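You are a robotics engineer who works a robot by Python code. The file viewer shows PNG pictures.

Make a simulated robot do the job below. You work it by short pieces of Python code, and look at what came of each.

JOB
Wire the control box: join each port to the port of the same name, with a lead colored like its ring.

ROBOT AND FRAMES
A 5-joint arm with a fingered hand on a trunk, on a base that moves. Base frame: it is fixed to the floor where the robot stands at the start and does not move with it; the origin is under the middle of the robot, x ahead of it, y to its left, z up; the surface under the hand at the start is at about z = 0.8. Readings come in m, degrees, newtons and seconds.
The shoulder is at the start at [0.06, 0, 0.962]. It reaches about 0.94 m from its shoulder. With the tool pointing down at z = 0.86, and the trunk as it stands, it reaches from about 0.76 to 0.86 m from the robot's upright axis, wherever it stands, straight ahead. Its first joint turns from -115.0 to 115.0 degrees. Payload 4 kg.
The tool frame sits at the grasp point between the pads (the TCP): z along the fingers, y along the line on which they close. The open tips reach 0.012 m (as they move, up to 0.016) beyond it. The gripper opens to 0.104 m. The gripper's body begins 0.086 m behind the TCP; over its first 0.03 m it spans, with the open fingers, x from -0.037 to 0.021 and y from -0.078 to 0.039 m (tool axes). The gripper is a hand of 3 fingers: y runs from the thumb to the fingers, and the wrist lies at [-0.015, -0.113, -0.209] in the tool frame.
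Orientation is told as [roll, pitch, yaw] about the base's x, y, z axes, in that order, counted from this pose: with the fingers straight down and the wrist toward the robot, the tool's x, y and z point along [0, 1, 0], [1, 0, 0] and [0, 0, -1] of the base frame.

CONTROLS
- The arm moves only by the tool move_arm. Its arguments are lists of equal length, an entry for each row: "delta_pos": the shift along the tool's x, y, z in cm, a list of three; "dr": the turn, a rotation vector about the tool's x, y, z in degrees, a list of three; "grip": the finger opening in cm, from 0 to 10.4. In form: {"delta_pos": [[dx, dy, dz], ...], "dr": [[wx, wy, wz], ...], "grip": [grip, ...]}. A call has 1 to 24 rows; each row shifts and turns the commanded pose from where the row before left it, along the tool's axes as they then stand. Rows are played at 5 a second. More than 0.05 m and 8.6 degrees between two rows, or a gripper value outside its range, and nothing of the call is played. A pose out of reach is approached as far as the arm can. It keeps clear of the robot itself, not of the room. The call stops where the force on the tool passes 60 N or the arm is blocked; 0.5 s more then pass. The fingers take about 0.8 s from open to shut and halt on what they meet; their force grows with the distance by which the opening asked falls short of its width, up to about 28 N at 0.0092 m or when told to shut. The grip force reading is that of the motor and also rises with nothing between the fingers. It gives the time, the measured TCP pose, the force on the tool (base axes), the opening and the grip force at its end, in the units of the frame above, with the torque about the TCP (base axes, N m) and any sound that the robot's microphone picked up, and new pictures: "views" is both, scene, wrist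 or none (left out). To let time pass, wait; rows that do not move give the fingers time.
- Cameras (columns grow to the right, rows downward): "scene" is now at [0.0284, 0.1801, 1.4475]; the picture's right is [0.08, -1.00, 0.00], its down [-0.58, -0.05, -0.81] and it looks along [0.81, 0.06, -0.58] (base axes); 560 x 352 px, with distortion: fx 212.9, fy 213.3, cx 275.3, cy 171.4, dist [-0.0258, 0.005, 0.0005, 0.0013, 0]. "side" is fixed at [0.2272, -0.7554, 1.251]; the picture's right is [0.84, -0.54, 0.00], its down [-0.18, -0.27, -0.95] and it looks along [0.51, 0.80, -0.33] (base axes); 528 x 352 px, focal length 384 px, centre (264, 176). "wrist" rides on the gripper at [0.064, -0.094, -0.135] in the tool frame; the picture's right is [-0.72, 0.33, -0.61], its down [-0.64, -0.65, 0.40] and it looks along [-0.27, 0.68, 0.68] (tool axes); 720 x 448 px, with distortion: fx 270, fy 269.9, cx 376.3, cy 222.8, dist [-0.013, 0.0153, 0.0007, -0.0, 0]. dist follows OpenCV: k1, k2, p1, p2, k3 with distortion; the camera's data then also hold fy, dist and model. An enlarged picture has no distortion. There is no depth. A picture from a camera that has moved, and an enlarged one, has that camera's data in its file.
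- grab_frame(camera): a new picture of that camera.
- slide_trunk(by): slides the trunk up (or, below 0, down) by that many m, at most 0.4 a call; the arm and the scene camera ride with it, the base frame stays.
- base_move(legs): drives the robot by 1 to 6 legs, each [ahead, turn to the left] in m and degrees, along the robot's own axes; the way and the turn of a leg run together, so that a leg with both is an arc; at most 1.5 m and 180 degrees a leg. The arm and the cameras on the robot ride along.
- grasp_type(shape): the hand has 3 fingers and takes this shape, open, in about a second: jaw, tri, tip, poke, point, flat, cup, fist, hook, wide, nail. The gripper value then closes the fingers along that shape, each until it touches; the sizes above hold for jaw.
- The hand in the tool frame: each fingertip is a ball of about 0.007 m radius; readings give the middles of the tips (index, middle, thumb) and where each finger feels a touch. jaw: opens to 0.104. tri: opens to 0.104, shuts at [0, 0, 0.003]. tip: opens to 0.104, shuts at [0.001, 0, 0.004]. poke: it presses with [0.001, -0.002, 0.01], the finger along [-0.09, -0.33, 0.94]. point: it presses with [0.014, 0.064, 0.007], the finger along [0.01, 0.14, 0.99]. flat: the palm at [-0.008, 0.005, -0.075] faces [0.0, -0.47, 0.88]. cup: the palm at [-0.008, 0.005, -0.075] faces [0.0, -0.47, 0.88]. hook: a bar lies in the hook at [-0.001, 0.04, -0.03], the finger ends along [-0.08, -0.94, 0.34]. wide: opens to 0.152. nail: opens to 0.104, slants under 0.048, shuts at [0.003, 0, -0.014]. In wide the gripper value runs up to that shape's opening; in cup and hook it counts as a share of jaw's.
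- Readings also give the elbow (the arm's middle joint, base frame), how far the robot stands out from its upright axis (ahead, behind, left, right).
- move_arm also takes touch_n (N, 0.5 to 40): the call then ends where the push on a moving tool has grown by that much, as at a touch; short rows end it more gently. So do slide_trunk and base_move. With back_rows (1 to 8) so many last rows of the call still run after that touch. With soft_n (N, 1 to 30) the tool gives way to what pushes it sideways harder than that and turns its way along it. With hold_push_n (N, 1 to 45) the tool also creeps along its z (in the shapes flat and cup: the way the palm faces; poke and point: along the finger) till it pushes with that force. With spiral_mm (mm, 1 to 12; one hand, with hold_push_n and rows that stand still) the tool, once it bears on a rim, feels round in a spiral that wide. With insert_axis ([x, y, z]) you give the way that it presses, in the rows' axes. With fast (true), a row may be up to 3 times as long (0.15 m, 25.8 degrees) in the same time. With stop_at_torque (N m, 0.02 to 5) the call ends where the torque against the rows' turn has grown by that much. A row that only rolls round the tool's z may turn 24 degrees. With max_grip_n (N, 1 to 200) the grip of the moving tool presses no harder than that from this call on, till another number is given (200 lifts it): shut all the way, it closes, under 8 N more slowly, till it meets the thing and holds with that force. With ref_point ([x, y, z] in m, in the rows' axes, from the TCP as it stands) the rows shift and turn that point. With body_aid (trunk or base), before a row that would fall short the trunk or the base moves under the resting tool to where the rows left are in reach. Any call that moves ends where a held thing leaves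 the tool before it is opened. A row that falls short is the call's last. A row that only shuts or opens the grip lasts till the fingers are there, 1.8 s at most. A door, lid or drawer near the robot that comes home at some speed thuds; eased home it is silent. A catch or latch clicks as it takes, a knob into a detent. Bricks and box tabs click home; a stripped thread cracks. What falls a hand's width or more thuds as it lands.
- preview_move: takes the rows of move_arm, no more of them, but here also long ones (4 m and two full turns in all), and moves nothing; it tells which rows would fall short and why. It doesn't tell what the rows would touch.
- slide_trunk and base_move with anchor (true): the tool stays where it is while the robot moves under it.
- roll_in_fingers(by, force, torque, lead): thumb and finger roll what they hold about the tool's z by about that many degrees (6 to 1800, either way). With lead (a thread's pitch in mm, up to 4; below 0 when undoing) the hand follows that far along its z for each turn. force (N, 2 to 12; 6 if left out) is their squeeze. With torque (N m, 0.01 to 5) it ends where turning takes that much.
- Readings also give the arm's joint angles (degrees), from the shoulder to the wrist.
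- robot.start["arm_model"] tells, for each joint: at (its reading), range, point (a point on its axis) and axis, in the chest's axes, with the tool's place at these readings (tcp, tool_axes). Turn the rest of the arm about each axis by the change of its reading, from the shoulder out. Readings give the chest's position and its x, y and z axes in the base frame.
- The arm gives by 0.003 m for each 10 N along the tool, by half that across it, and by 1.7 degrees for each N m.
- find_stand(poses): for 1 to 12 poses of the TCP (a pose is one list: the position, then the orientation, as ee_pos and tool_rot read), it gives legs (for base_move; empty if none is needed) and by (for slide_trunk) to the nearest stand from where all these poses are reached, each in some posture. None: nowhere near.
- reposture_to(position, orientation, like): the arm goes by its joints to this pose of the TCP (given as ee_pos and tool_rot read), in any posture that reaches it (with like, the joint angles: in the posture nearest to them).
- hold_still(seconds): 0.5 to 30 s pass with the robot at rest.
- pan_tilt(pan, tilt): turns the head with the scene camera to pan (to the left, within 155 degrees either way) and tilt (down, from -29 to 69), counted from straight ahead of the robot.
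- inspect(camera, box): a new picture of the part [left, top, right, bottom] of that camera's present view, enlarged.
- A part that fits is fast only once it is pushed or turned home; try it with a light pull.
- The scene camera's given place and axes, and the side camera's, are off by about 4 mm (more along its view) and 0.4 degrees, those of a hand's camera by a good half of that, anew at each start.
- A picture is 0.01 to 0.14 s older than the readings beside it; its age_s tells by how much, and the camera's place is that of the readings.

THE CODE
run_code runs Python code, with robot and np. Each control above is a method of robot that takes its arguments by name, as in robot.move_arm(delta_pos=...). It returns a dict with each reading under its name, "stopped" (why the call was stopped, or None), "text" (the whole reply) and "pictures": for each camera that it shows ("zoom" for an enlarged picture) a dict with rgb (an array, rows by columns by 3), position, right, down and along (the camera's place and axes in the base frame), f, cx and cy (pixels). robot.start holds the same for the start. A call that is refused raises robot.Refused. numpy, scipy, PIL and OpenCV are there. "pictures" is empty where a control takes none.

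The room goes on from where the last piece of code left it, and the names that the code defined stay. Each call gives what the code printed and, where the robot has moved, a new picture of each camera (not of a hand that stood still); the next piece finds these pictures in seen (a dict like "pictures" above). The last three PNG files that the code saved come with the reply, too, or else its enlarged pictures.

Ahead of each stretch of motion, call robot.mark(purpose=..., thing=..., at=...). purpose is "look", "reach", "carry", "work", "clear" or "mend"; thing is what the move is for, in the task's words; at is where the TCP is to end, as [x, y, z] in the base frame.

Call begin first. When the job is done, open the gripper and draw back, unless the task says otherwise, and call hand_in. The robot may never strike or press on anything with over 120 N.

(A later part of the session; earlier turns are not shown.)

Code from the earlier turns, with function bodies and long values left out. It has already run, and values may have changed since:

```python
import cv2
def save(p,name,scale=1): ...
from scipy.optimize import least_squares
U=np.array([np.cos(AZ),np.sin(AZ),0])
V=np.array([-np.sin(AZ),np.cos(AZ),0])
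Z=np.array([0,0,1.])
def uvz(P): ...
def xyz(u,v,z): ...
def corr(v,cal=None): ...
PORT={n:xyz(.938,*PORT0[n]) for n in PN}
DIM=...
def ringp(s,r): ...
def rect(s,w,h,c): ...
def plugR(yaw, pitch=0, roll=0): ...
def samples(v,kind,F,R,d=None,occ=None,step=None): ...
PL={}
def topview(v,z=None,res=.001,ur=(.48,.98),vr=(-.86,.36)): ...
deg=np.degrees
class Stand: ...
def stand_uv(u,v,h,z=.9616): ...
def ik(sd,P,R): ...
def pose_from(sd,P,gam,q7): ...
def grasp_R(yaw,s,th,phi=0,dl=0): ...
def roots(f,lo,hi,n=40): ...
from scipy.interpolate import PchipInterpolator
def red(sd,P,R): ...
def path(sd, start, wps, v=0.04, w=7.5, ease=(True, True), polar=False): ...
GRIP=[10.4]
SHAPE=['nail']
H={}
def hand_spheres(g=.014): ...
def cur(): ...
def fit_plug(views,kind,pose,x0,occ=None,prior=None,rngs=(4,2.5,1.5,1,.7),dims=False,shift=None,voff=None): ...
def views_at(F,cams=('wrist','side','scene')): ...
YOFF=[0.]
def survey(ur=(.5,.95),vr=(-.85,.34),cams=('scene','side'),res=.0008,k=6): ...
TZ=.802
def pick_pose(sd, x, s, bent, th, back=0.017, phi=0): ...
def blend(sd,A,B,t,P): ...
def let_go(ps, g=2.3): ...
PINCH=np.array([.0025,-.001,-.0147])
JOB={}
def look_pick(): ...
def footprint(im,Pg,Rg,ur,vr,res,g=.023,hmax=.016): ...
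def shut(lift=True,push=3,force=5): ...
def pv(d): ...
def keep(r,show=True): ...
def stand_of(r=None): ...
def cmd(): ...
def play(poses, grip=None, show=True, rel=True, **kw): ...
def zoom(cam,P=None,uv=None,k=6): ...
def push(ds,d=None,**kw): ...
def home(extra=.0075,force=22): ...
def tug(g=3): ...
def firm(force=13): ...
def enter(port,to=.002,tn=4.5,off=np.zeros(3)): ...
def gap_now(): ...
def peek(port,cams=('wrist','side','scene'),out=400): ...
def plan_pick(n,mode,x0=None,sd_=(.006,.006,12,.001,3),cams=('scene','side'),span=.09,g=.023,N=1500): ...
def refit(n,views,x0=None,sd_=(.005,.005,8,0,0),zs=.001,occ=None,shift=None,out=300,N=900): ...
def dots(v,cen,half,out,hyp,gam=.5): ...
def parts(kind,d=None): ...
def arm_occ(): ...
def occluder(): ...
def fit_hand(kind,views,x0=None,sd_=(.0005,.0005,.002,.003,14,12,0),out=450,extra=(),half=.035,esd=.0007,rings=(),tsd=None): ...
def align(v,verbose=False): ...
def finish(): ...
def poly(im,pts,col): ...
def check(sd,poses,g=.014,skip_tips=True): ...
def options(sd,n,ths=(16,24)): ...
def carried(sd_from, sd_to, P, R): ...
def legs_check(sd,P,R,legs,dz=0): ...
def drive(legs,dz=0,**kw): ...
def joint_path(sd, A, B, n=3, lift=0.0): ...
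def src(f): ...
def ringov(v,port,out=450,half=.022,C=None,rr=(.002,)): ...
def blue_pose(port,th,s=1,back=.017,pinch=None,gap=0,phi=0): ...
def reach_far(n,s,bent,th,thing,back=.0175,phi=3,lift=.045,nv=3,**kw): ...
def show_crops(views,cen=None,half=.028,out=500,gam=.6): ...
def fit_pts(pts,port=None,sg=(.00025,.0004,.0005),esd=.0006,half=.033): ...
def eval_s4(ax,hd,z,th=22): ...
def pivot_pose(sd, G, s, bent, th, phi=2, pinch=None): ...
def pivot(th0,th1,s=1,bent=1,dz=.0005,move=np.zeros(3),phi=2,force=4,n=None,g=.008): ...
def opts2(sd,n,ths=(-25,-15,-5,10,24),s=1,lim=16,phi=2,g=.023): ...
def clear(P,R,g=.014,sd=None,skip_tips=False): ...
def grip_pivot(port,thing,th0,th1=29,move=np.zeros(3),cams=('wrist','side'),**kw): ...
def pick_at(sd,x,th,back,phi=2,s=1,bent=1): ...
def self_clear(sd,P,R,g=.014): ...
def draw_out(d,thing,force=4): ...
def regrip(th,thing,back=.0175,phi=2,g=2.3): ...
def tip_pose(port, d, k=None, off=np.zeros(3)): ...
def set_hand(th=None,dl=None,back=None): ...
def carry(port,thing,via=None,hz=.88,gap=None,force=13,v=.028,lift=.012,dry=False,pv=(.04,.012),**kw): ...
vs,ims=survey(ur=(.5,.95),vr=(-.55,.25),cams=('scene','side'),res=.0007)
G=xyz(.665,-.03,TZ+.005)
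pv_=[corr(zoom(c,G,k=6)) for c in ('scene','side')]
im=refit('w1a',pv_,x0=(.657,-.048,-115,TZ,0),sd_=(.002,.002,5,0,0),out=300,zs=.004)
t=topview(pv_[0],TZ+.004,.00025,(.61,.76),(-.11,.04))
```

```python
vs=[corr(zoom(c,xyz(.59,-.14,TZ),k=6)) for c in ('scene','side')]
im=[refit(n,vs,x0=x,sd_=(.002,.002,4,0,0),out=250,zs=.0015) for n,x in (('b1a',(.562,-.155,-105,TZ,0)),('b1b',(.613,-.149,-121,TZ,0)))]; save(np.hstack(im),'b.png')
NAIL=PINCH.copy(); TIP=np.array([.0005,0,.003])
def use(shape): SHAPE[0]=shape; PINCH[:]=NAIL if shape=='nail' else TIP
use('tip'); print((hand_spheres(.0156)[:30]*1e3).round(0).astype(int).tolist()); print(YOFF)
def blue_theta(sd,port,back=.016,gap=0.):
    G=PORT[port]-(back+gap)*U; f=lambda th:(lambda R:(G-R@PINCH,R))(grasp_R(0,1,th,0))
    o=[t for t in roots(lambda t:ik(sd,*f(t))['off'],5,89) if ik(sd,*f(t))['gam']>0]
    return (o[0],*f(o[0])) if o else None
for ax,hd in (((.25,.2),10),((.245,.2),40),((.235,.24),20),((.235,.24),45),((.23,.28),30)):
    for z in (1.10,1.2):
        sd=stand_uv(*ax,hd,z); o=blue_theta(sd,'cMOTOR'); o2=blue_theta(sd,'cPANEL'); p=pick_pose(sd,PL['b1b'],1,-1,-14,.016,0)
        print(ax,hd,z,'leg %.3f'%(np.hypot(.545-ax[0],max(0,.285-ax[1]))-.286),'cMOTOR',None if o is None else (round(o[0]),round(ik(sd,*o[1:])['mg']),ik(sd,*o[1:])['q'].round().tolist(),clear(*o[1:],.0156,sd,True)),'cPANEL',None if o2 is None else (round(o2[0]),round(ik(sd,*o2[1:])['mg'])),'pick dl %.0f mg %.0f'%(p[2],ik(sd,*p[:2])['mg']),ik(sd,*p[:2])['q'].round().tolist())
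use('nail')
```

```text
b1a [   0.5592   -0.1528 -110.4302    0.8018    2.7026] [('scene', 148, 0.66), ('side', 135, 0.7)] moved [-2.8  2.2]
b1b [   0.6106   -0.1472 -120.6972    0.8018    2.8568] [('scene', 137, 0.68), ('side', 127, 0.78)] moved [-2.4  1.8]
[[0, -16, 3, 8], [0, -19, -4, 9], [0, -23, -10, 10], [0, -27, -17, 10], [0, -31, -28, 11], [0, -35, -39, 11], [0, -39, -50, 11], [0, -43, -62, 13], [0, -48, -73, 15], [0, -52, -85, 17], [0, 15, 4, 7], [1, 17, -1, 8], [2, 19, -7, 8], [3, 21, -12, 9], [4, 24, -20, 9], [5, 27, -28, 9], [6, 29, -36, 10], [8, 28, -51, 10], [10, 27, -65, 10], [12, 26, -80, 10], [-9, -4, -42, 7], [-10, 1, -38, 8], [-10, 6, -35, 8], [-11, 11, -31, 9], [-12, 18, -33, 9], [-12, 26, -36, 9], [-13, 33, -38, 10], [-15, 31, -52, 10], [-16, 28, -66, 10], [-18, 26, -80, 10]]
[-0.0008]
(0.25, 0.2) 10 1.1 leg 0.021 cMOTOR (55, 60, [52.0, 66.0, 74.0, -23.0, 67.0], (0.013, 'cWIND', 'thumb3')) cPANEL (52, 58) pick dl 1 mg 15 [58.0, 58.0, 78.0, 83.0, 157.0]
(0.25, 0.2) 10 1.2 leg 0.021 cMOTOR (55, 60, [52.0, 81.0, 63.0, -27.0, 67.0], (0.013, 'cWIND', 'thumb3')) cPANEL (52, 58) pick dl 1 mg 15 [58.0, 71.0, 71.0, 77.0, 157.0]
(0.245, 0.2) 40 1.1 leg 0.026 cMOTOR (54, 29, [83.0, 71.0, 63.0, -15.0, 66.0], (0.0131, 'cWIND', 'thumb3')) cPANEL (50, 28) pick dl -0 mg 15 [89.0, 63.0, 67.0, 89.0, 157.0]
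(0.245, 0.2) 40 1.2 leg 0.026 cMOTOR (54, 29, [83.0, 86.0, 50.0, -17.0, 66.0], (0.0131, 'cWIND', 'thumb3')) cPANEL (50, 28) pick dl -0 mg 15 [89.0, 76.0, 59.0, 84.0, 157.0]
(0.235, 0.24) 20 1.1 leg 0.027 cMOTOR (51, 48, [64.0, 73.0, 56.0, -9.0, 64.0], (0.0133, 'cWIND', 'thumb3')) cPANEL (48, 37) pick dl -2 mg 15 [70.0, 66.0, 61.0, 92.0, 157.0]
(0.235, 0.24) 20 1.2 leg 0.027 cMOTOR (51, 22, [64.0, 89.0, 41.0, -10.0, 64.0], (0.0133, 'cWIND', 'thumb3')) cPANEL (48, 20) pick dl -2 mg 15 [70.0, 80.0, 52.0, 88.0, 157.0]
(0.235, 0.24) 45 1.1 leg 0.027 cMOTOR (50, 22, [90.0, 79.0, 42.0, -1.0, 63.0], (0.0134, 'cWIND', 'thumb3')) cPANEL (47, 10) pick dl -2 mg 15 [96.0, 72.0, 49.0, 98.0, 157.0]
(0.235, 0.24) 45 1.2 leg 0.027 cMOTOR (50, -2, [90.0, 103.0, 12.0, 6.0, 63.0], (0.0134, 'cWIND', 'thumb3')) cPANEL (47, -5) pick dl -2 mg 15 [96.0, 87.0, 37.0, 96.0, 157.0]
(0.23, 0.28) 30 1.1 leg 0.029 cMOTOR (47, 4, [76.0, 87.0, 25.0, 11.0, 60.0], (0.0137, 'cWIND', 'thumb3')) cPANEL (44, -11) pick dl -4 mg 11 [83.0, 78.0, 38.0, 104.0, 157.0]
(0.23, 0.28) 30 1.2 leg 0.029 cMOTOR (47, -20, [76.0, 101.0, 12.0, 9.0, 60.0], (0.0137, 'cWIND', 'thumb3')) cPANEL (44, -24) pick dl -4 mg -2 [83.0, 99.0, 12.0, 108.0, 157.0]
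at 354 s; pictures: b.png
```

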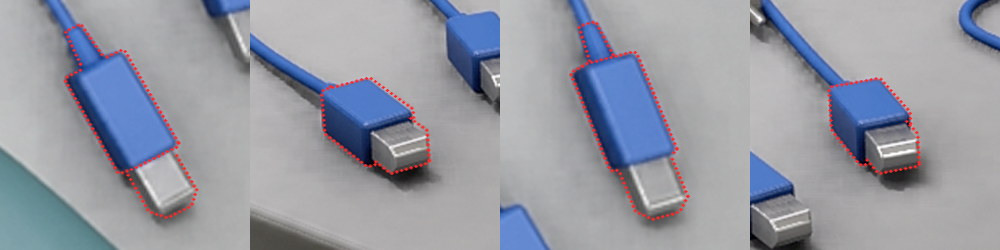

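```python
sd=stand_of(); P,R=cur(); k=red(sd,P,R)[3:]
E0=(P-.016*R[:,2]+.004*Z-.002*U,R); E1=(P-.022*R[:,2]+.045*Z-.012*U,R); E=xyz(.78,-.17,1.0); E2=(E,pose_from(sd,E,5,140)); E_=xyz(.60,-.56,1.12); E3=(E_,pose_from(sd,E_,-30,155))
w=[E0,E1,E2,E3]; ps=path(sd,(P,R),w,v=.045); check(sd,ps,.021)
for legs in ([[0,115],[.27,0],[.17,-86]],[[0,122],[.24,0],[.21,-93]],[[.03,120],[.25,0],[.18,-91]],[[0,-66],[-.39,0],[0,95],[.09,0]]):
    s2,c=legs_check(sd,*E3,legs); s2=Stand(s2.xy,s2.hd,1.12); use('tip'); print(uvz(s2.S).round(3),blue_theta(s2,'cMOTOR')[0]); use('nail')
save(im[0][:20,:20],'a.png')
```

```text
rows 19 margin 17 clear (0.0136, 'dLIFT', 'middle3') at row 0 body 0.173 end q [ 43.  42.  89.  79. 155.]
end axis [0.251 0.212] heading 20 hand [[0.45, 0.28, 1.12], [0.37, 0.54, 1.12], [0.73, 0.05, 1.12]] clear (0.1826, 'sewarm', 'thumb3') leg 0.017 mast 0.037 plate 0.324
[0.307 0.233 1.12 ] 52.43510610201456
end axis [0.236 0.208] heading 20 hand [[0.39, 0.3, 1.12], [0.3, 0.53, 1.12], [0.72, 0.05, 1.12]] clear (0.1778, 'sewarm', 'thumb3') leg 0.032 mast 0.012 plate 0.324
[0.293 0.228 1.12 ] 54.925166220189894
end axis [0.248 0.215] heading 20 hand [[0.42, 0.32, 1.12], [0.33, 0.55, 1.12], [0.73, 0.05, 1.12]] clear (0.1683, 'sewarm', 'thumb3') leg 0.019 mast 0.003 plate 0.324
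[0.305 0.235 1.12 ] 52.41337334321844
end axis [0.239 0.222] heading 20 hand [[0.05, -0.65, 1.12], [-0.05, -0.28, 1.12], [0.64, 0.03, 1.12], [0.72, 0.06, 1.12]] clear (0.2151, 'sewarm', 'thumb3') leg 0.027 mast 0.122 plate 0.324
[0.295 0.243 1.12 ] 52.620769702515744
at 354 s; pictures: a.png
```

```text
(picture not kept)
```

```python
sd=stand_of(); P,R=cur()
E=xyz(.80,-.085,.99); E2=(E,pose_from(sd,E,8,132)); E_=xyz(.72,-.17,1.17); E3=(E_,pose_from(sd,E_,-12,142))
ps=path(sd,(P,R),[E0,E1,E2,E3],v=.045); mg,cl=check(sd,ps,.021)
legs=[[0,117],[.27,0],[.17,-88]]; s2,c=legs_check(sd,*E3,legs,-.19); assert mg>1 and cl>.003 and c>.02
robot.mark(purpose='clear',thing='device LIFT plug',at=E_.round(3).tolist())
r=let_go(ps,2.1)
robot.mark(purpose='reach',thing='blue lead for MOTOR',at=xyz(.62,-.13,.805).round(3).tolist())
drive(legs,-.19)
keep(robot.pan_tilt(pan=-58,tilt=44),False)
r=keep(robot.grasp_type(shape='tip')); use('tip'); GRIP[0]=10.4; print(r['fingertips'])
save(seen['scene']['rgb'][:10,:10],'a.png')
```

```text
rows 12 margin 27 clear (0.0134, 'dLIFT', 'middle3') at row 0 body 0.171 end q [-11.  18. 117.  57. 142.]
end axis [0.239 0.21 ] heading 20 hand [[0.03, 0.22, 0.98], [-0.05, 0.48, 0.98], [0.64, 0.45, 0.98]] clear (0.1073, 'label', 'index0') leg 0.029 mast 0.030 plate 0.134
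t 356.9 stop:  | uvz [ 0.7205 -0.1697  1.1699] F [-0.7 -0.1 -0.4] w 0.0212 ff 0.1 q [-11, 18, 117, 58, 142] {}
end axis [0.239 0.21 ] heading 20 hand [[0.03, 0.22, 0.98], [-0.05, 0.48, 0.98], [0.64, 0.45, 0.98]] clear (0.1073, 'label', 'index0') leg 0.029 mast 0.030 plate 0.134
t 367.6 stop:  | uvz [0.6318 0.4458 1.1699] F [ 0.7 -0.5 -0.7] w 0.0212 ff 0.1 q [-11, 18, 117, 58, 142] {}
axis [0.235 0.205] heading 20.6 shoulder [0.291 0.227 1.13 ] out [0.562, 0.286, 0.326, 0.326]
t 373.7 stop:  | uvz [0.6316 0.4459 0.9794] F [0.1 0.2 1. ] w 0.1004 ff 0.0 q [-11, 18, 117, 58, 142] {}
[[-0.0004, 0.0569, 0.0029], [-0.0089, -0.0043, -0.0482], [0.0023, -0.0592, 0.0023]]
at 374 s; pictures: scene, wrist, side, a.png
```

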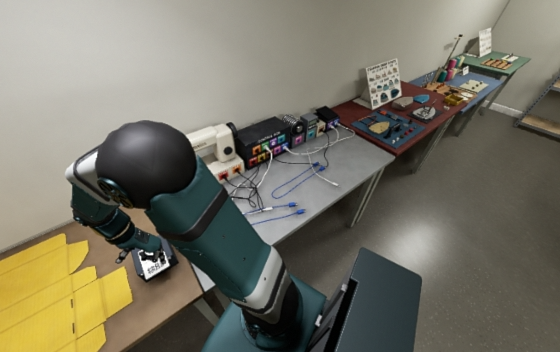

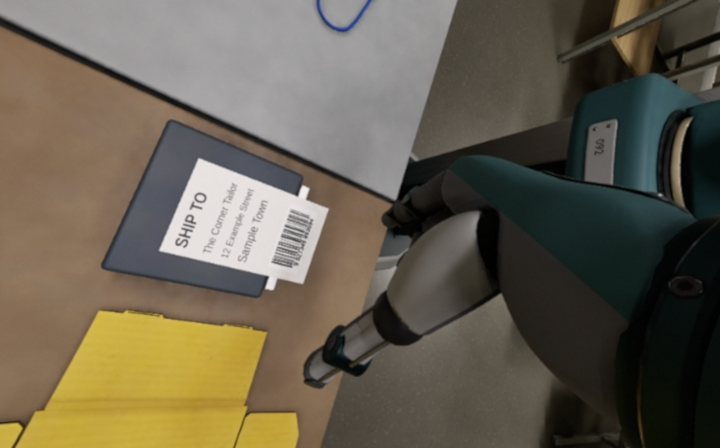

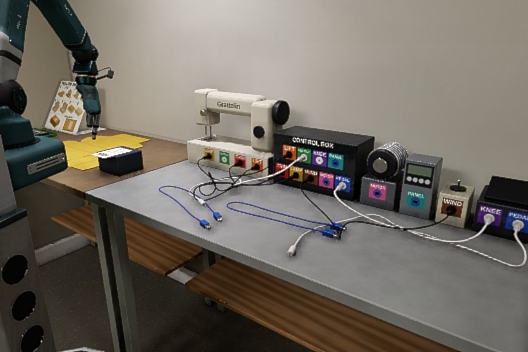

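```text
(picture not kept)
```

```python
vs=[corr(zoom(c,xyz(.60,-.13,TZ),k=6)) for c in ('side','scene')]; JOB['pv']=vs
im=[refit(n,vs,sd_=(.001,.001,3,0,0),out=250,zs=.0015) for n in ('b1a','b1b')]; save(np.hstack(im),'a.png')
def rectov(v,port,out=450,half=.02,w=.006,h=.005):
    im=ringov(v,port,out,half,rr=(.0121,)); C=PORT[port]; c=v.proj(C); k=out/(2*v.f/np.linalg.norm(C-v.c)*half)
    for q in (v.proj(np.array([C+a*w*V+b*h*Z for a in(-1,1) for b in(-1,1)]))-c)*k+out/2: cv2.circle(im,(int(round(q[0])),int(round(q[1]))),2,(255,255,0),-1)
    return im
save(np.hstack([rectov(corr(zoom('side',PORT[p],k=6)),p,330) for p in ('cMOTOR','cPANEL','dMOTOR','dPANEL')]),'b.png')
sd=stand_of(); print(blue_theta(sd,'cMOTOR')[0],blue_theta(sd,'cPANEL')[0])
for th in (-18,-14,-10):
    o=pick_pose(sd,PL['b1b'],1,-1,th,.019,0); print(th,round(o[2],1),ik(sd,*o[:2])['q'].round(),ik(sd,*o[:2])['mg'].round(),clear(*o[:2],.028,sd,True))
ur,vr=(.53,.71),(-.22,-.04); t=topview(vs[1],TZ+.007,.00036,ur,vr); o=pick_pose(sd,PL['b1b'],1,-1,-14,.019,0)
save(footprint(t,o[0],o[1],ur,vr,.00036,.028),'c.png')
```

```text
b1a [   0.5589   -0.1525 -110.3864    0.8017    2.7259] [('side', 137, 0.74), ('scene', 131, 0.62)] moved [-0.3  0.3]
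b1b [   0.6097   -0.1469 -122.258     0.8017    2.5693] [('side', 126, 0.75), ('scene', 128, 0.66)] moved [-0.9  0.3]
55.43582368257333 51.74352226715098
-18 6.7 [ 68.  66.  67.  87. 152.] 20.0 (0.0095, 'table', 'thumb2')
-14 2.7 [ 68.  65.  69.  85. 157.] 15.0 (0.0097, 'table', 'thumb2')
-10 -1.6 [ 67.  64.  70.  84. 164.] 8.0 (0.0099, 'table', 'thumb2')
at 374 s; pictures: a.png, b.png, c.png
```

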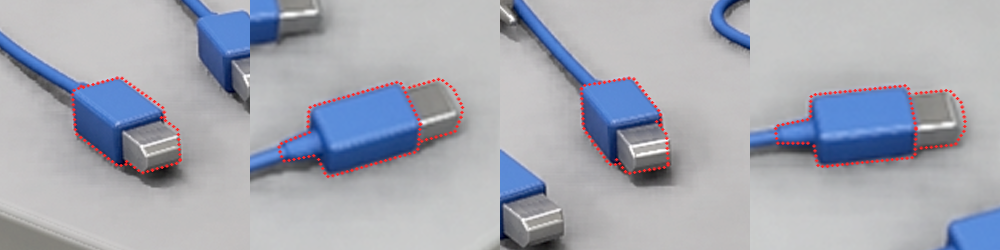

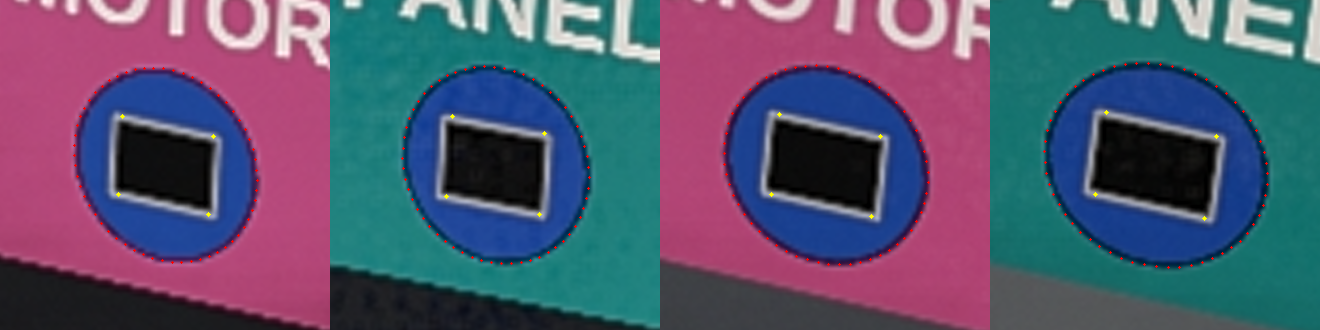

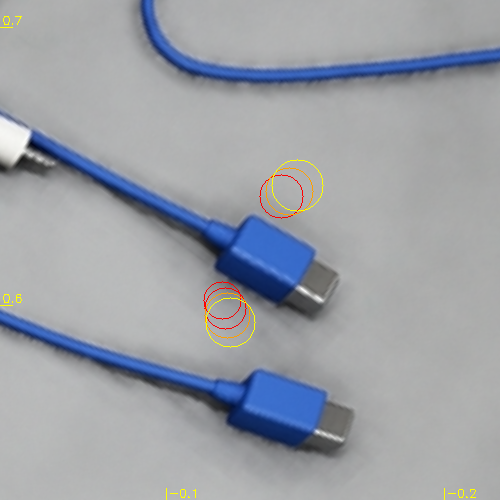

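```python
PL['b1b'][4]=0; PL['b1b'][:2]+=[.001,.001]
sd=stand_of(); Pg,Rg,dl=pick_pose(sd,PL['b1b'],1,-1,-12.5,.019,0); top=(Pg+.04*Z,Rg); A=cur()
via=[blend(sd,A,top,.45,xyz(.68,.16,.975)),blend(sd,A,top,.85,xyz(.635,-.08,.915))]
JOB.update(n='b1b',mode=(1,-1,-12.5,.019,0))
ps=path(sd,A,via+[top,(Pg+.011*Z,Rg)],v=.045); mg,cl=check(sd,ps,.028); assert mg>1 and cl>.003
robot.mark(purpose='reach',thing='blue lead for MOTOR',at=Pg.round(3).tolist())
r=play(ps,np.interp(np.arange(len(ps)),[0,len(ps)*.5],[9,2.8])); print(r['fingertips'])
save(look_pick(),'a.png')
```

```text
rows 18 margin 12 clear (0.0208, 'table', 'thumb2') at row 17 body 0.181 end q [ 68.  63.  70.  85. 160.]
t 377.8 stop:  | uvz [ 0.6214 -0.1306  0.8235] F [-0.5  1.5 -0.1] w 0.0278 ff 0.1 q [68, 63, 70, 86, 160] {}
[[0.0003, 0.0213, 0.0041], [-0.0091, -0.0045, -0.0473], [-0.0001, -0.0214, 0.0027]]
b1b [   0.6118   -0.1482 -116.6265    0.802     2.0112] [('wrist', 150, 0.52)] moved [ 1.1 -2.3]
to go mm [ -1.2  -0.8 -11.7] dl -4 turn 0.3
at 378 s; pictures: scene, wrist, side, a.png
```

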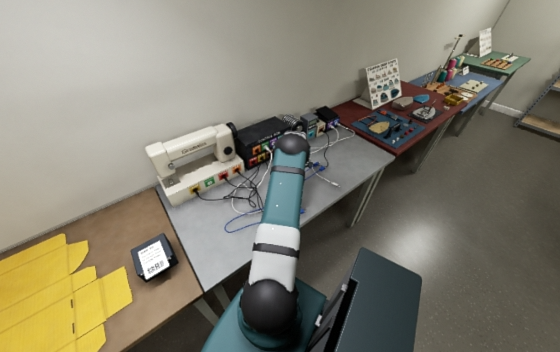

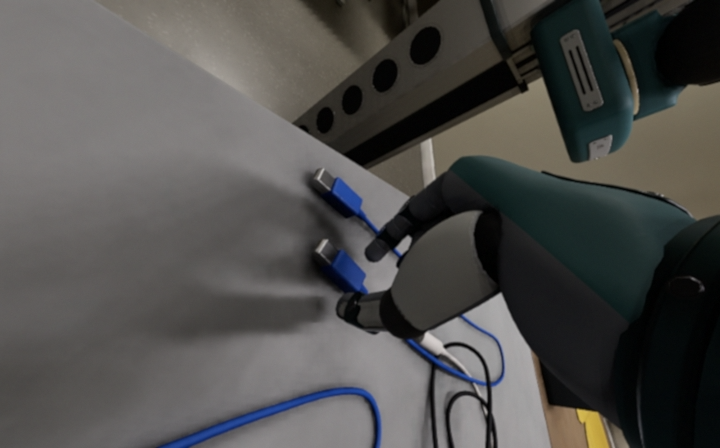

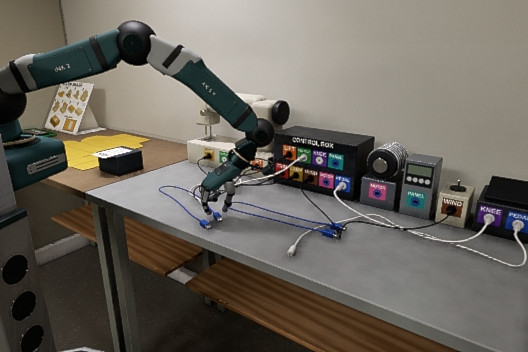

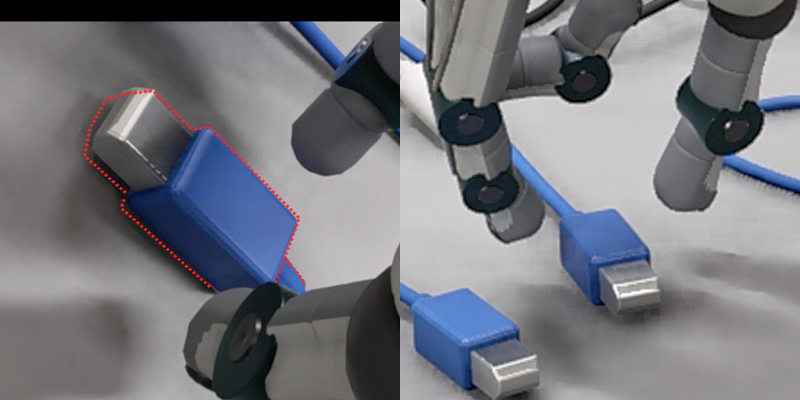

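```python
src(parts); print(DIM); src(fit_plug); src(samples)
G=xyz(.615,-.142,TZ+.005); JOB['views']=[corr(zoom('wrist',G,k=6)),corr(zoom('side',G,k=6))]
save(show_crops(JOB['views'],cen=G,half=.028,out=700,gam=.7),'a.png')
```

```text
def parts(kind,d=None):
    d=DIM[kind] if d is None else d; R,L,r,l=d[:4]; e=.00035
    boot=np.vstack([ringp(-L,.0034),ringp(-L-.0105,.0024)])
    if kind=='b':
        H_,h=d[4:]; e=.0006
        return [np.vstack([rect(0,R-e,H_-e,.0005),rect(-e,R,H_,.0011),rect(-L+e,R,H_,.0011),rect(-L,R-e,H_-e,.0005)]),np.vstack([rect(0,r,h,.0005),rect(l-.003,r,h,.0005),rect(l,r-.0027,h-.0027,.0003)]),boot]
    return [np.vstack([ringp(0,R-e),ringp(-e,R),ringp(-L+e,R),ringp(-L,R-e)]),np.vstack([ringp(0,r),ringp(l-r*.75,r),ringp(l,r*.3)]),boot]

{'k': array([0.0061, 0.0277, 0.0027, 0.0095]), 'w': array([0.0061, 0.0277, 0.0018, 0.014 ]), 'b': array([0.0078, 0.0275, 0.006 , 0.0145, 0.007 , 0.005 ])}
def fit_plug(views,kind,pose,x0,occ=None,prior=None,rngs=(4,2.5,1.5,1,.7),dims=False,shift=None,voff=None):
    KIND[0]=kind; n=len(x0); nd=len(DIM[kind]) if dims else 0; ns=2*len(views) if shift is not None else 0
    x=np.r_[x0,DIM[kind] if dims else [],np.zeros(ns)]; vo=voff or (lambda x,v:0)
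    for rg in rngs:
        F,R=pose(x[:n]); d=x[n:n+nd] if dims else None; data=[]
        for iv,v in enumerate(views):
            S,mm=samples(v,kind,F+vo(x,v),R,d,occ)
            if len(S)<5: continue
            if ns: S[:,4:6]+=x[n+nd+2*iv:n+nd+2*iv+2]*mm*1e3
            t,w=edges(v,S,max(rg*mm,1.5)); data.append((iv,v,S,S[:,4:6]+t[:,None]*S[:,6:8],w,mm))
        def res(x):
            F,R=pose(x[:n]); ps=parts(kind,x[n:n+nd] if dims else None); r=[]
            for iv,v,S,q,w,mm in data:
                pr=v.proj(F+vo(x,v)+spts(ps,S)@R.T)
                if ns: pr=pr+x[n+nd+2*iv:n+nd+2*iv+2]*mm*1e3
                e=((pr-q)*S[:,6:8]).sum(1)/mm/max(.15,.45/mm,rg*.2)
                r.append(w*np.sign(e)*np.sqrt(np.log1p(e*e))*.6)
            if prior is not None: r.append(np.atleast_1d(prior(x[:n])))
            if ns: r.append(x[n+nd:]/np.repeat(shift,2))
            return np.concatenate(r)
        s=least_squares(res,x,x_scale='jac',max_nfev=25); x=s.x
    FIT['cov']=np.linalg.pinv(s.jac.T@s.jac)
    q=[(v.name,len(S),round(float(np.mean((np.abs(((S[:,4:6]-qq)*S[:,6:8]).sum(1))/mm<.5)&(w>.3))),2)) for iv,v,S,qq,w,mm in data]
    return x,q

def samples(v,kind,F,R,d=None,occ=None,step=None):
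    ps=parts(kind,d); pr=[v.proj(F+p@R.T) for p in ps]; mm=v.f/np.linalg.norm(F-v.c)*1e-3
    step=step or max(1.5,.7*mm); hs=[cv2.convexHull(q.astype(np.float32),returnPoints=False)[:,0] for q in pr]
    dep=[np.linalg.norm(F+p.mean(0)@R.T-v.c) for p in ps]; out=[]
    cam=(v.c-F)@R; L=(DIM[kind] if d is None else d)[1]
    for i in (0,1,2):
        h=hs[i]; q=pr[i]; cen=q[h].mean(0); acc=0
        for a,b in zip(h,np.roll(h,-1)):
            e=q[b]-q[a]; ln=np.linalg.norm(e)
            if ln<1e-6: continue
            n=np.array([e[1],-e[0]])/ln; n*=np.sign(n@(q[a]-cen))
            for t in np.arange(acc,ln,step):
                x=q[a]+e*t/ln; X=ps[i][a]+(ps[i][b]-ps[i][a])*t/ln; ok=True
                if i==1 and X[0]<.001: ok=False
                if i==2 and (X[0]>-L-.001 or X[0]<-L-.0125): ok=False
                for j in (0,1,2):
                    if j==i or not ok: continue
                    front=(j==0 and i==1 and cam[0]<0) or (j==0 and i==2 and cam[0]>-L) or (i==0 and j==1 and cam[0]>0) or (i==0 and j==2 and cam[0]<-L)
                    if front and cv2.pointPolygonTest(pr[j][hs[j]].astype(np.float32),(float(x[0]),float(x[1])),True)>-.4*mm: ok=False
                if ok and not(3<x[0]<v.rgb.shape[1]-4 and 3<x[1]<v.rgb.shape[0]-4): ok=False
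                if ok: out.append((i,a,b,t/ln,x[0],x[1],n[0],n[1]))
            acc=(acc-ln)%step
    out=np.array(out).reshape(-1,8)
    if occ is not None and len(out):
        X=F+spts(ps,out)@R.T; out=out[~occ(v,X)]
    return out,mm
at 378 s; pictures: a.png
```

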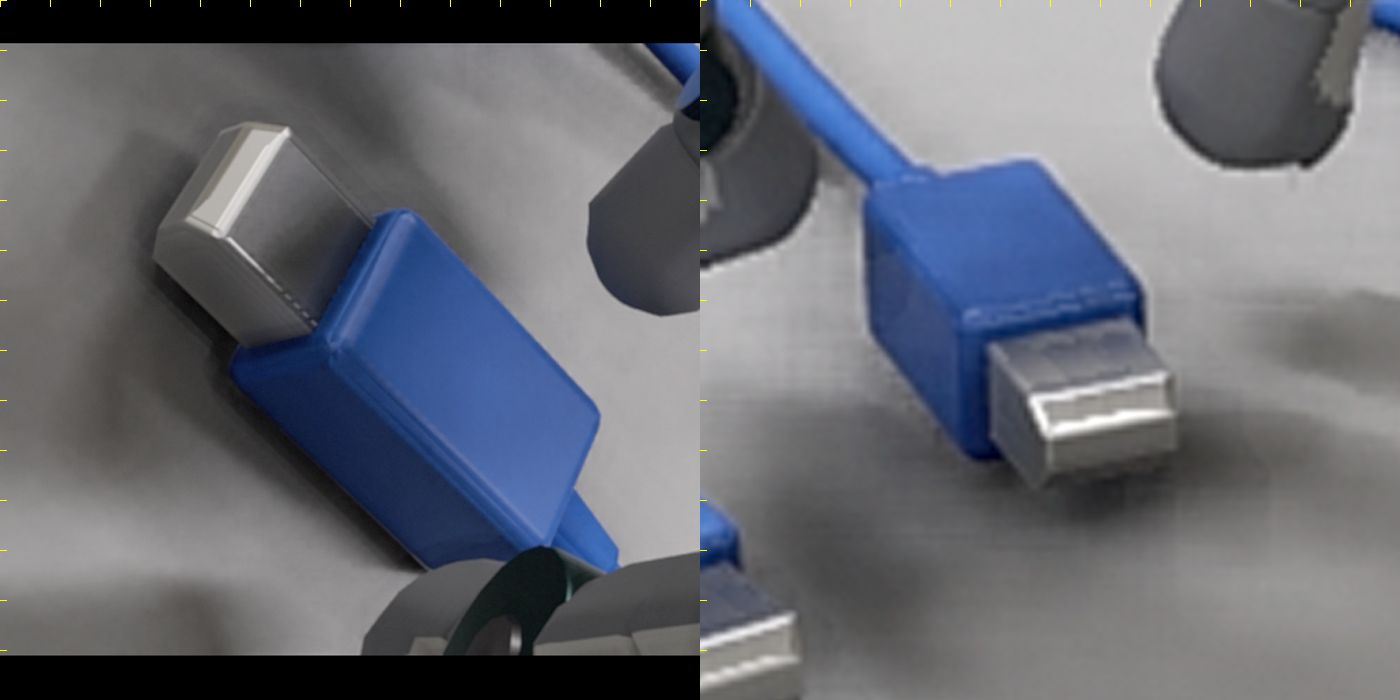

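```python
def bpts(d):
    W,Hh,L,w,h,l,bl,tw,th=d; e=.00035
    o={}
    for a,sy in (('l',1),('r',-1)):
        for b,sz in (('t',1),('b',-1)):
            o['F'+b+a]=[-e,sy*(W-e),sz*(Hh-e)]; o['R'+b+a]=[-L+e,sy*(W-e),sz*(Hh-e)]; o['B'+b+a]=[0,sy*w,sz*h]; o['S'+b+a]=[l-bl,sy*w,sz*h]; o['T'+b+a]=[l,sy*tw,sz*th]
    o['boot']=[-L-.0105,0,0]
    return {k:np.array(v) for k,v in o.items()}
obs=[(0,dict(Ftl=(335,350),Ftr=(407,213),Fbl=(232,372),Rtr=(598,415),Rtl=(547,545),Stl=(222,236),Str=(287,129),Ttl=(188,217),Ttr=(252,127),Btl=(317,327),Btr=(373,217),Bbl=(247,346),Sbl=(155,260),Tbl=(158,232))),
     (1,dict(Ftr=(262,320),Ftl=(440,290),Fbr=(268,456),Rtr=(166,190),Rtl=(333,160),Rbr=(172,332),Btr=(291,344),Btl=(432,318),Str=(331,396),Stl=(471,372),Ttr=(350,432),Ttl=(472,412),Tbr=(349,473),Tbl=(474,447),Sbr=(333,487)))]
def res(x):
    F=xyz(*x[:3]); B=plugR(*x[3:6]); K=bpts(x[8:]); r=[*(x[6:8]/10)]
    for i,o in obs:
        c=JOB['cr'][i]
        for k,uv in o.items(): r+=list((c.proj(F+B@K[k])+(x[6:8] if i else 0)-np.array(uv))/3)
    return np.array(r)
s=least_squares(res,np.r_[.611,-.147,.808,-120,0,0,0,0,.0078,.007,.0275,.006,.0045,.0145,.002,.005,.0025],x_scale=[1e-3]*3+[1]*5+[1e-3]*9,loss='soft_l1')
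print(s.x[:8].round(4),(s.x[8:]*1e3).round(2),np.abs(s.fun).max().round(1),s.fun.std().round(2)); BD=s.x[8:].copy(); BX=s.x.copy()
save(im[0][:10,:10],'a.png')
```

```text
[   0.6106   -0.1466    0.8077 -119.4797   -0.3756   -0.0776    2.2388   -0.2354] [ 7.44  6.47 27.06  5.73  3.95 12.95  2.01  5.1   1.73] 2.3 1.02
at 378 s; pictures: a.png
```

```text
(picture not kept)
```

```python
DIM['b']=np.array([.0075,.0272,.0058,.013,.0065,.004])
_parts=parts
def parts(kind,d=None):
    if kind!='b': return _parts(kind,d)
    d=DIM[kind] if d is None else d; R,L,r,l,H_,h=d; e=.0006; boot=np.vstack([ringp(-L,.0034),ringp(-L-.0105,.0024)])
    return [np.vstack([rect(0,R-e,H_-e,.0005),rect(-e,R,H_,.0011),rect(-L+e,R,H_,.0011),rect(-L,R-e,H_-e,.0005)]),np.vstack([rect(0,r,h,.0004),rect(l-.002,r,h,.0004),rect(l,r-.0006,h-.0022,.0003)]),boot]
PL['b1b']=np.array([.6106,-.1466,-119.5,.8012,0])
def grip_b(force=5):
    sd=stand_of(); n=JOB['n']; Pg,Rg,dl=pick_pose(sd,PL[n],*JOB['mode']); print('dl %.1f'%dl)
    r=play([(Pg+h*1e-3*Z,Rg) for h in (7,4,2,.7,-.5,-1.7,-3)],None,show=False,touch_n=2); P,R=cur(); print('down:',(r['stopped'] or 'no touch')[:20],(P+np.array(r['fingertips'])@R.T)[[0,2],2].round(4),r.get('touch'),(uvz(P-Pg)*1e3).round(1))
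    r=keep(robot.move_arm(delta_pos=[[0,0,0]],dr=[[0,0,0]],grip=[0],max_grip_n=force)); GRIP[0]=0; print(r['fingertips'])
    s,bent,th,back=JOB['mode'][:4]; H['x']=np.r_[0,0,0,back,th,-dl*0,0]; JOB['port']=None
    P,R=cur(); JOB['views']=views_at(P+R@PINCH+.005*plugR(PL[n][2])[:,0],('wrist','side'))
    return fit_hand('b',JOB['views'],sd_=(.0005,.0005,.001,.001,4,5,3),out=450)
JOB['mode']=(1,-1,-14,.019,0)
save(grip_b(),'a.png')
```

```text
dl 0.0
down: stopped in row 6: th [0.8087 0.8103] [[0.0036, 0.0236, 0.0122], None, None] [0.6 0.4 1. ]
t 380.8 stop:  | uvz [ 0.6202 -0.1295  0.8128] F [ 0.1 -0.8 -0.4] w 0.0137 ff 3.2 q [68, 65, 70, 85, 158] {'mean force': [-0.45, 0.11, 1.15], 'touch': [[0.0012, 0.0083, 0.0047], None, [-0.0001, -0.0091, 0.0037]]}
[[0.0016, 0.0121, 0.0034], [-0.0081, -0.0047, -0.0493], [-0.0004, -0.0154, 0.0022]]
in hand: off [-0.5 -0.2] back 20.6 th -13.3 dl -0.8 roll 0.7 [('wrist', 124, 0.81), ('side', 119, 0.72)] e [-0.7  0.1 -0.8]
at 381 s; pictures: scene, wrist, side, a.png
```

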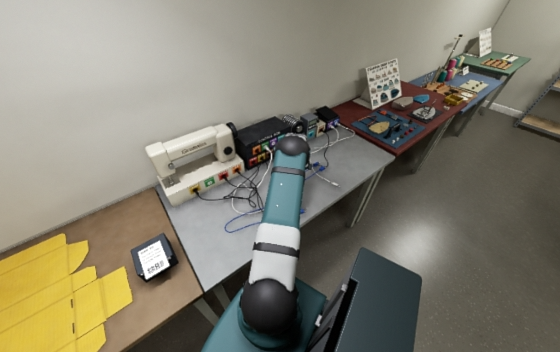

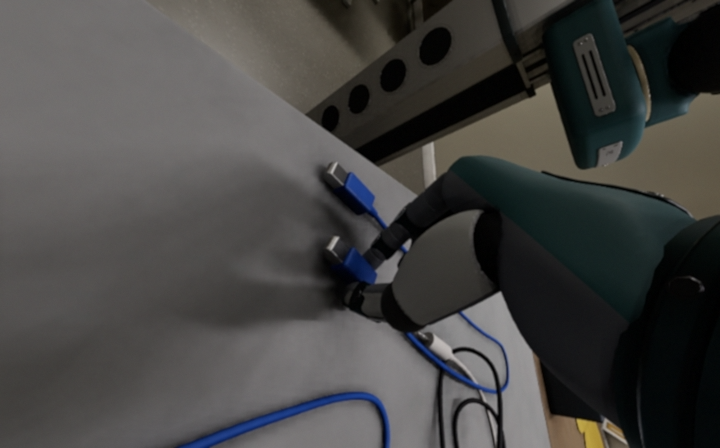

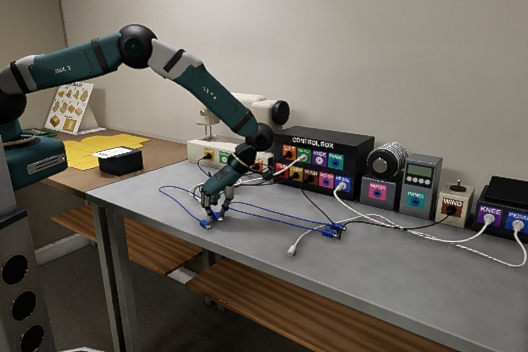

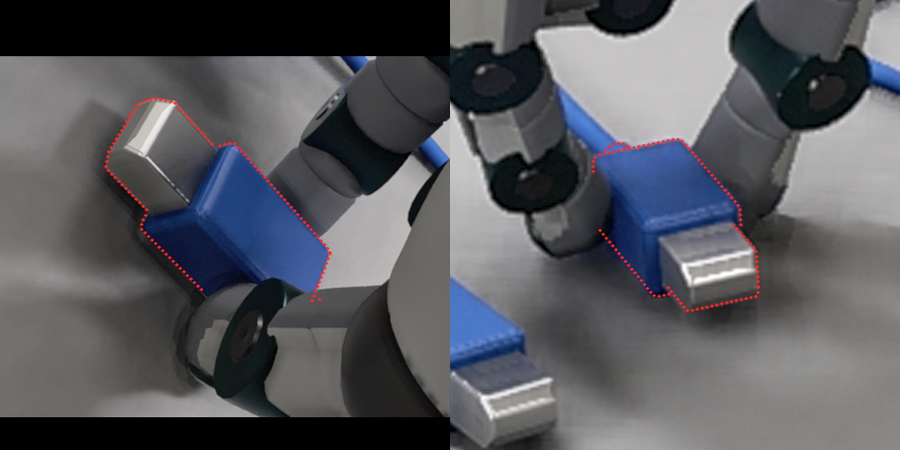

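```python
def plug_info(P,R):
    B=R@H['B']; q=uvz(B[:,0]); F=P+R@H['F']; low=min((F+p@B.T)[:,2].min() for p in parts(H['kind']))
    return 'yaw %.0f pitch %.0f roll %.0f low %.3f'%(deg(np.arctan2(q[1],q[0])),deg(np.arcsin(q[2])),deg(np.arcsin(B[2,1])),low)
sd=stand_of(); P,R=cur(); G0=P+R@PINCH; ZP=G0[2]; print(ZP); G1=xyz(.64,-.232,ZP)
Bp=pivot_pose(sd,G1+.022*Z,1,1,12,0)[:2]; A=(P+.014*Z,R)
ps=path(sd,(P,R),[A,blend(sd,A,Bp,.25,xyz(.628,-.155,.85)),blend(sd,A,Bp,.7,xyz(.638,-.21,.85)),Bp],v=.02,w=7.5); mg,cl=check(sd,ps,.015)
for p in ps[::3]+[ps[-1]]: print(plug_info(*p),ik(sd,*p)['q'].round())
assert mg>1 and cl>.003
robot.mark(purpose='carry',thing='blue lead to the control box MOTOR port',at=blue_theta(sd,'cMOTOR',.02,.025)[1].round(3).tolist())
r=play(ps,0,max_grip_n=8); print(r['fingertips'])
P,R=cur(); JOB['views']=views_at(P+R@PINCH,('wrist','side'))
save(fit_hand('b',JOB['views'],sd_=(.0005,.0005,.001,.002,12,8,6),out=450),'a.png'); print(plug_info(*cur()))
```

```text
0.8097281417851634
rows 24 margin 14 clear (0.0184, 'table', 'thumb2') at row 0 body 0.173 end q [ 76.  45. 110. -14.  19.]
yaw -119 pitch -1 roll 1 low 0.811 [ 68.  64.  70.  85. 158.]
yaw -107 pitch -5 roll 13 low 0.833 [ 70.  56.  78.  76. 142.]
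yaw -89 pitch -4 roll 27 low 0.838 [ 72.  51.  86.  62. 121.]
yaw -71 pitch 4 roll 36 low 0.839 [ 74.  47.  92.  48. 101.]
yaw -53 pitch 15 roll 37 low 0.838 [75. 46. 96. 34. 81.]
yaw -33 pitch 25 roll 29 low 0.838 [ 76.  44. 101.  20.  62.]
yaw -9 pitch 30 roll 17 low 0.833 [ 76.  44. 105.   6.  43.]
yaw 14 pitch 27 roll 4 low 0.825 [ 76.  45. 109.  -9.  25.]
yaw 20 pitch 25 roll 0 low 0.822 [ 76.  45. 110. -14.  19.]
t 386.0 stop:  | uvz [ 0.6378 -0.2327  0.8344] F [ 0.7  1.2 -0.2] w 0.0133 ff 3.5 q [76, 45, 110, -14, 20] {'touch': [[0.0014, 0.0069, 0.0041], None, [0.0007, -0.0089, 0.0031]]}
[[0.0016, 0.0121, 0.0034], [-0.0082, -0.0031, -0.0536], [0.0006, -0.0149, 0.0034]]
in hand: off [-0.4 -0.1] back 21.1 th -21.6 dl 5.2 roll 1.1 [('wrist', 113, 0.94), ('side', 98, 0.79)] e [ 0.1 -0.7 -0.9]
yaw 13 pitch 33 roll 4 low 0.820
at 387 s; pictures: scene, wrist, side, a.png
```

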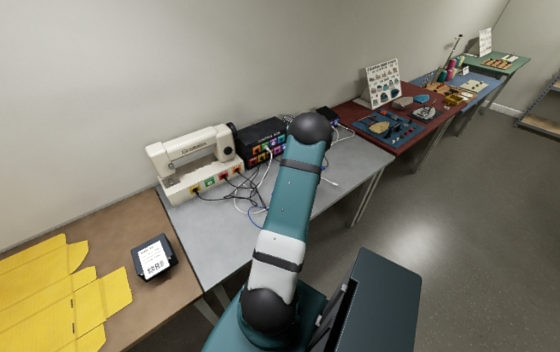

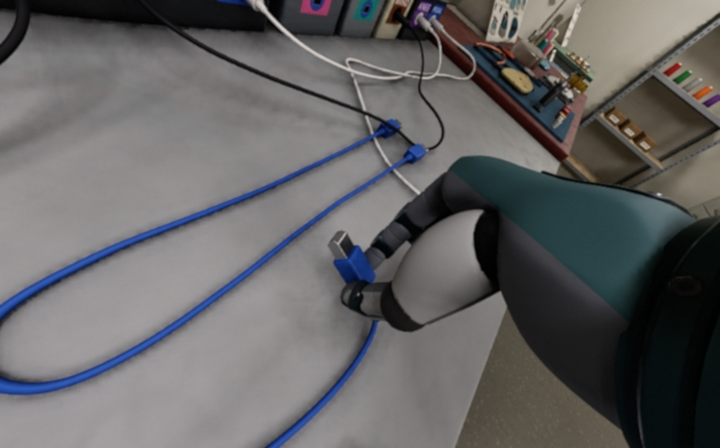

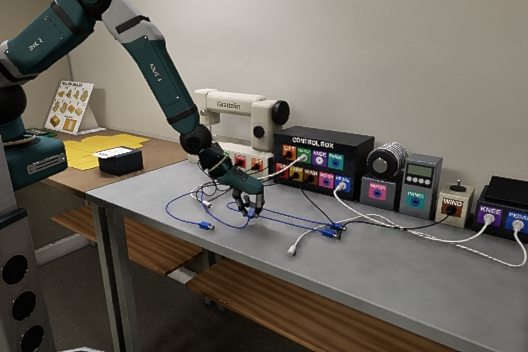

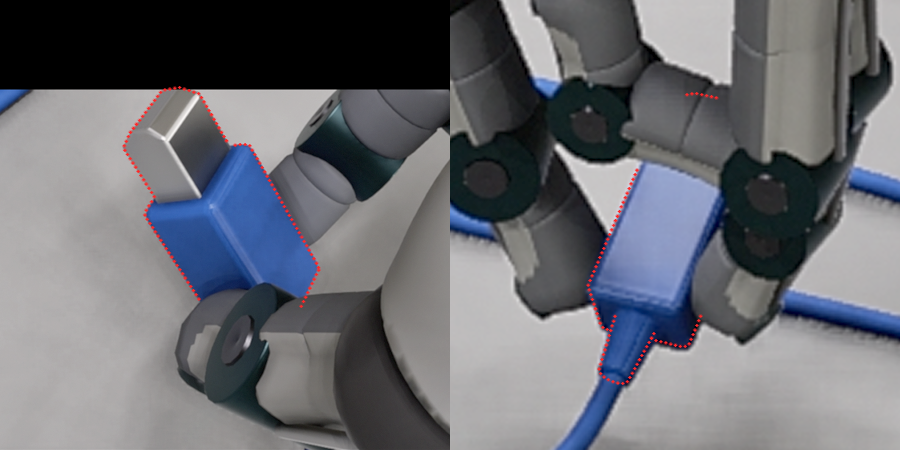

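```python
def land_pivot(G1,th0,th1,h0=.022,force=4,dz=-.0003):
    sd=stand_of(); P,R=cur(); T=[0,.2,.38,.55,1]; f=PchipInterpolator(T,[h0,h0*.45,.001,dz,dz])
    K=lambda t:pivot_pose(sd,G1+f(t)*Z,1,1,th0+(th1-th0)*t,0)[:2]
    n=int(np.ceil((th1-th0)/4.6))+1; wt=np.ones(n); wt[0]=wt[-1]=.5
    ps=[K(t) for t in np.cumsum(wt)/wt.sum()]; mg,cl=check(sd,ps,.015); assert mg>1 and cl>0
    r=play(ps,0,max_grip_n=force); print(r['fingertips'])
    H['x'][4]=th1-3; P,R=cur(); JOB['views']=views_at(P+R@PINCH,('wrist','side'))
    im=fit_hand('b',JOB['views'],sd_=(.0005,.0005,.001,.002,8,6,4),out=450); print(plug_info(*cur())); return im
save(land_pivot(G1,12,58),'a.png')
```

```text
rows 11 margin 29 clear (0.0039, 'table', 'thumb2') at row 10 body 0.170 end q [ 77.  61. 118. -64.  69.]
t 390.3 stop:  | uvz [ 0.638  -0.231   0.8108] F [-0.1  0.7 -0.9] w 0.0119 ff 3.0 q [77, 60, 118, -63, 69] {'touch': [[0.002, 0.0071, 0.0028], None, [0.0009, -0.009, 0.0032]]}
[[0.0015, 0.0113, 0.0035], [-0.0082, -0.0031, -0.0536], [0.0019, -0.0129, 0.0017]]
in hand: off [-0.3 -1.2] back 19.0 th 50.2 dl -0.8 roll 3.7 [('wrist', 146, 0.97), ('side', 136, 0.66)] e [ 0.5 -0.8  0.2]
yaw -14 pitch 8 roll 4 low 0.802
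at 390 s; pictures: scene, wrist, side, a.png
```

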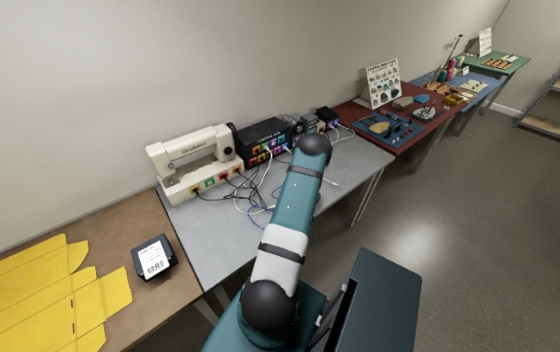

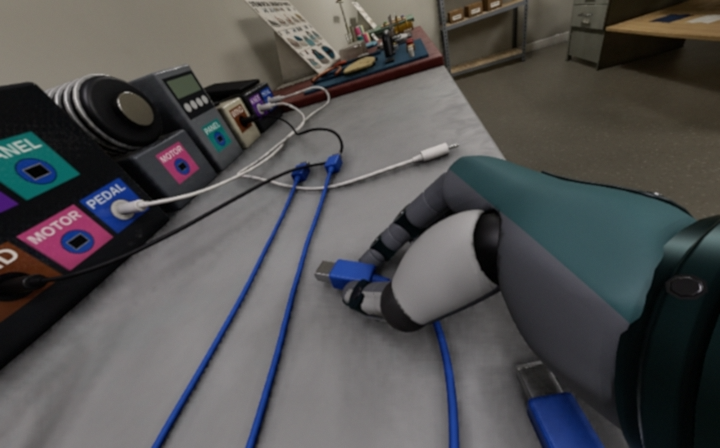

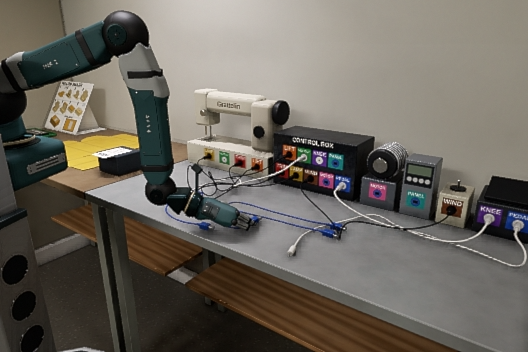

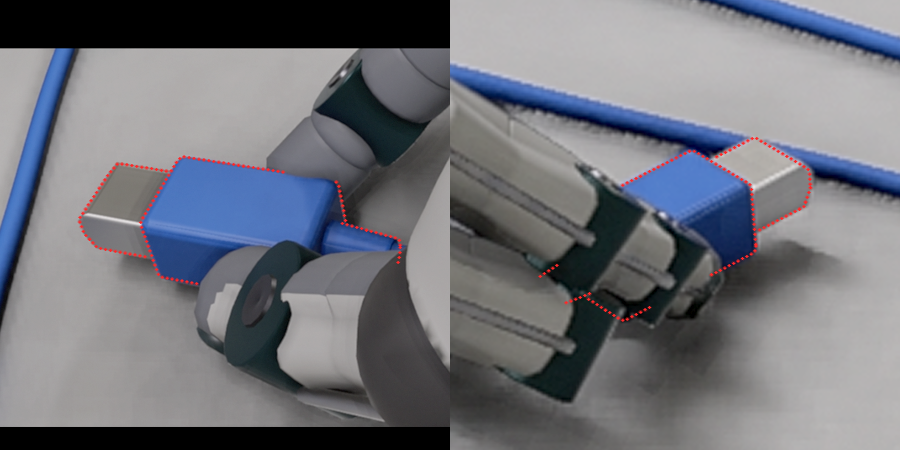

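```python
def blue_at(port,gap,pitch=None,w=(1,.35,1.2),sd=None,off=np.zeros(3)):
    # best pose on the five-joint manifold; the shell's tip centre lies on the hole's axis; returns P,R,(yaw,pitch,roll)
    sd=sd or stand_of(); l=DIM['b'][3]; T=H['F']+H['B'][:,0]*l; X=PORT[port]+off-(gap-l)*U-H['e']
    def pose(e): R=plugR(*e)@H['B'].T; return X-R@T,R
    s=least_squares(lambda e:np.r_[ik(sd,*pose(e))['off']*100,e[0]*w[0],e[1]*w[1] if pitch is None else (e[1]-pitch)*100,e[2]*w[2]],np.zeros(3))
    P,R=pose(s.x); return P,R,s.x
x0=H['x'].copy(); H['e']=np.zeros(3); sd=stand_of()
for th,ro in ((44,3.7),(50.2,3.7),(56,3.7),(50.2,0),(56,0)):
    H['x'][6]=ro; set_hand(th); a=blue_at('cMOTOR',0); b=blue_at('cMOTOR',0,pitch=0); print(th,ro,a[2].round(1),b[2].round(1),clear(*a[:2],.013,sd,True))
H['x']=x0; set_hand()
P,R=cur(); G=P+R@PINCH
for th in (62,66,70): o=pivot_pose(sd,G,1,1,th,0); print(th,clear(*o[:2],.013,sd,True),ik(sd,*o[:2])['mg'].round())
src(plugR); save(im[0][:10,:10],'a.png')
```

```text
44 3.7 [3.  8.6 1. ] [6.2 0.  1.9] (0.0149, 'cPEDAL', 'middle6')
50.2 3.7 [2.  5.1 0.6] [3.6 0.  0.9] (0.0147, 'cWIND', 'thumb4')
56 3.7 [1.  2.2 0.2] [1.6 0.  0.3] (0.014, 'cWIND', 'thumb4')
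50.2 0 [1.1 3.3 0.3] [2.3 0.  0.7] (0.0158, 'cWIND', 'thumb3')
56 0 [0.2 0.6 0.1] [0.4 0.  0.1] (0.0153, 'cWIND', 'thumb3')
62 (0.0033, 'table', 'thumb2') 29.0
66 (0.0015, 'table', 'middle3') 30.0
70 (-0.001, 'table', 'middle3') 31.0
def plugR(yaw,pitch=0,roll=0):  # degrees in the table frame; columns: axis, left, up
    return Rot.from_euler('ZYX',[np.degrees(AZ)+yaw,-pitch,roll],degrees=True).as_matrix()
at 390 s; pictures: a.png
```

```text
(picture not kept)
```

```python
sd=stand_of(); P,R=cur(); G=P+R@PINCH
ps=[pivot_pose(sd,G-dz*Z,1,1,th,0)[:2] for th,dz in ((60,.0003),(62.5,.0005),(64,.0005))]
r=play(ps,0,max_grip_n=4,show=False)
P,R=cur(); r=play([(P+h*1e-3*Z,R) for h in (0,.5,4,10,16)],0,max_grip_n=25); print(r['fingertips'])
H['x'][4]=56; P,R=cur(); JOB['views']=views_at(P+R@PINCH,('wrist','side'))
save(fit_hand('b',JOB['views'],sd_=(.0005,.0005,.001,.002,8,6,4),out=450),'a.png'); print(plug_info(*cur()))
print(blue_at('cMOTOR',0,pitch=0)[2].round(1),blue_at('cMOTOR',0)[2].round(1))
```

```text
t 392.7 stop:  | uvz [ 0.6382 -0.2309  0.8261] F [1.  0.3 0.4] w 0.0108 ff 11.2 q [77, 61, 119, -70, 73] {'touch': [[0.0015, 0.0073, 0.0034], None, [0.0006, -0.0086, 0.0038]]}
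[[0.0008, 0.01, 0.0041], [-0.009, -0.0023, -0.0582], [0.0004, -0.0127, 0.0012]]
in hand: off [-0.8 -0.1] back 19.3 th 56.9 dl -1.0 roll 1.0 [('wrist', 142, 0.87), ('side', 147, 0.71)] e [ 0.3 -1.1 -0.8]
yaw -16 pitch 7 roll 1 low 0.818
[0.6 0.  0.1] [0.4 0.9 0.1]
at 393 s; pictures: scene, wrist, side, a.png
```

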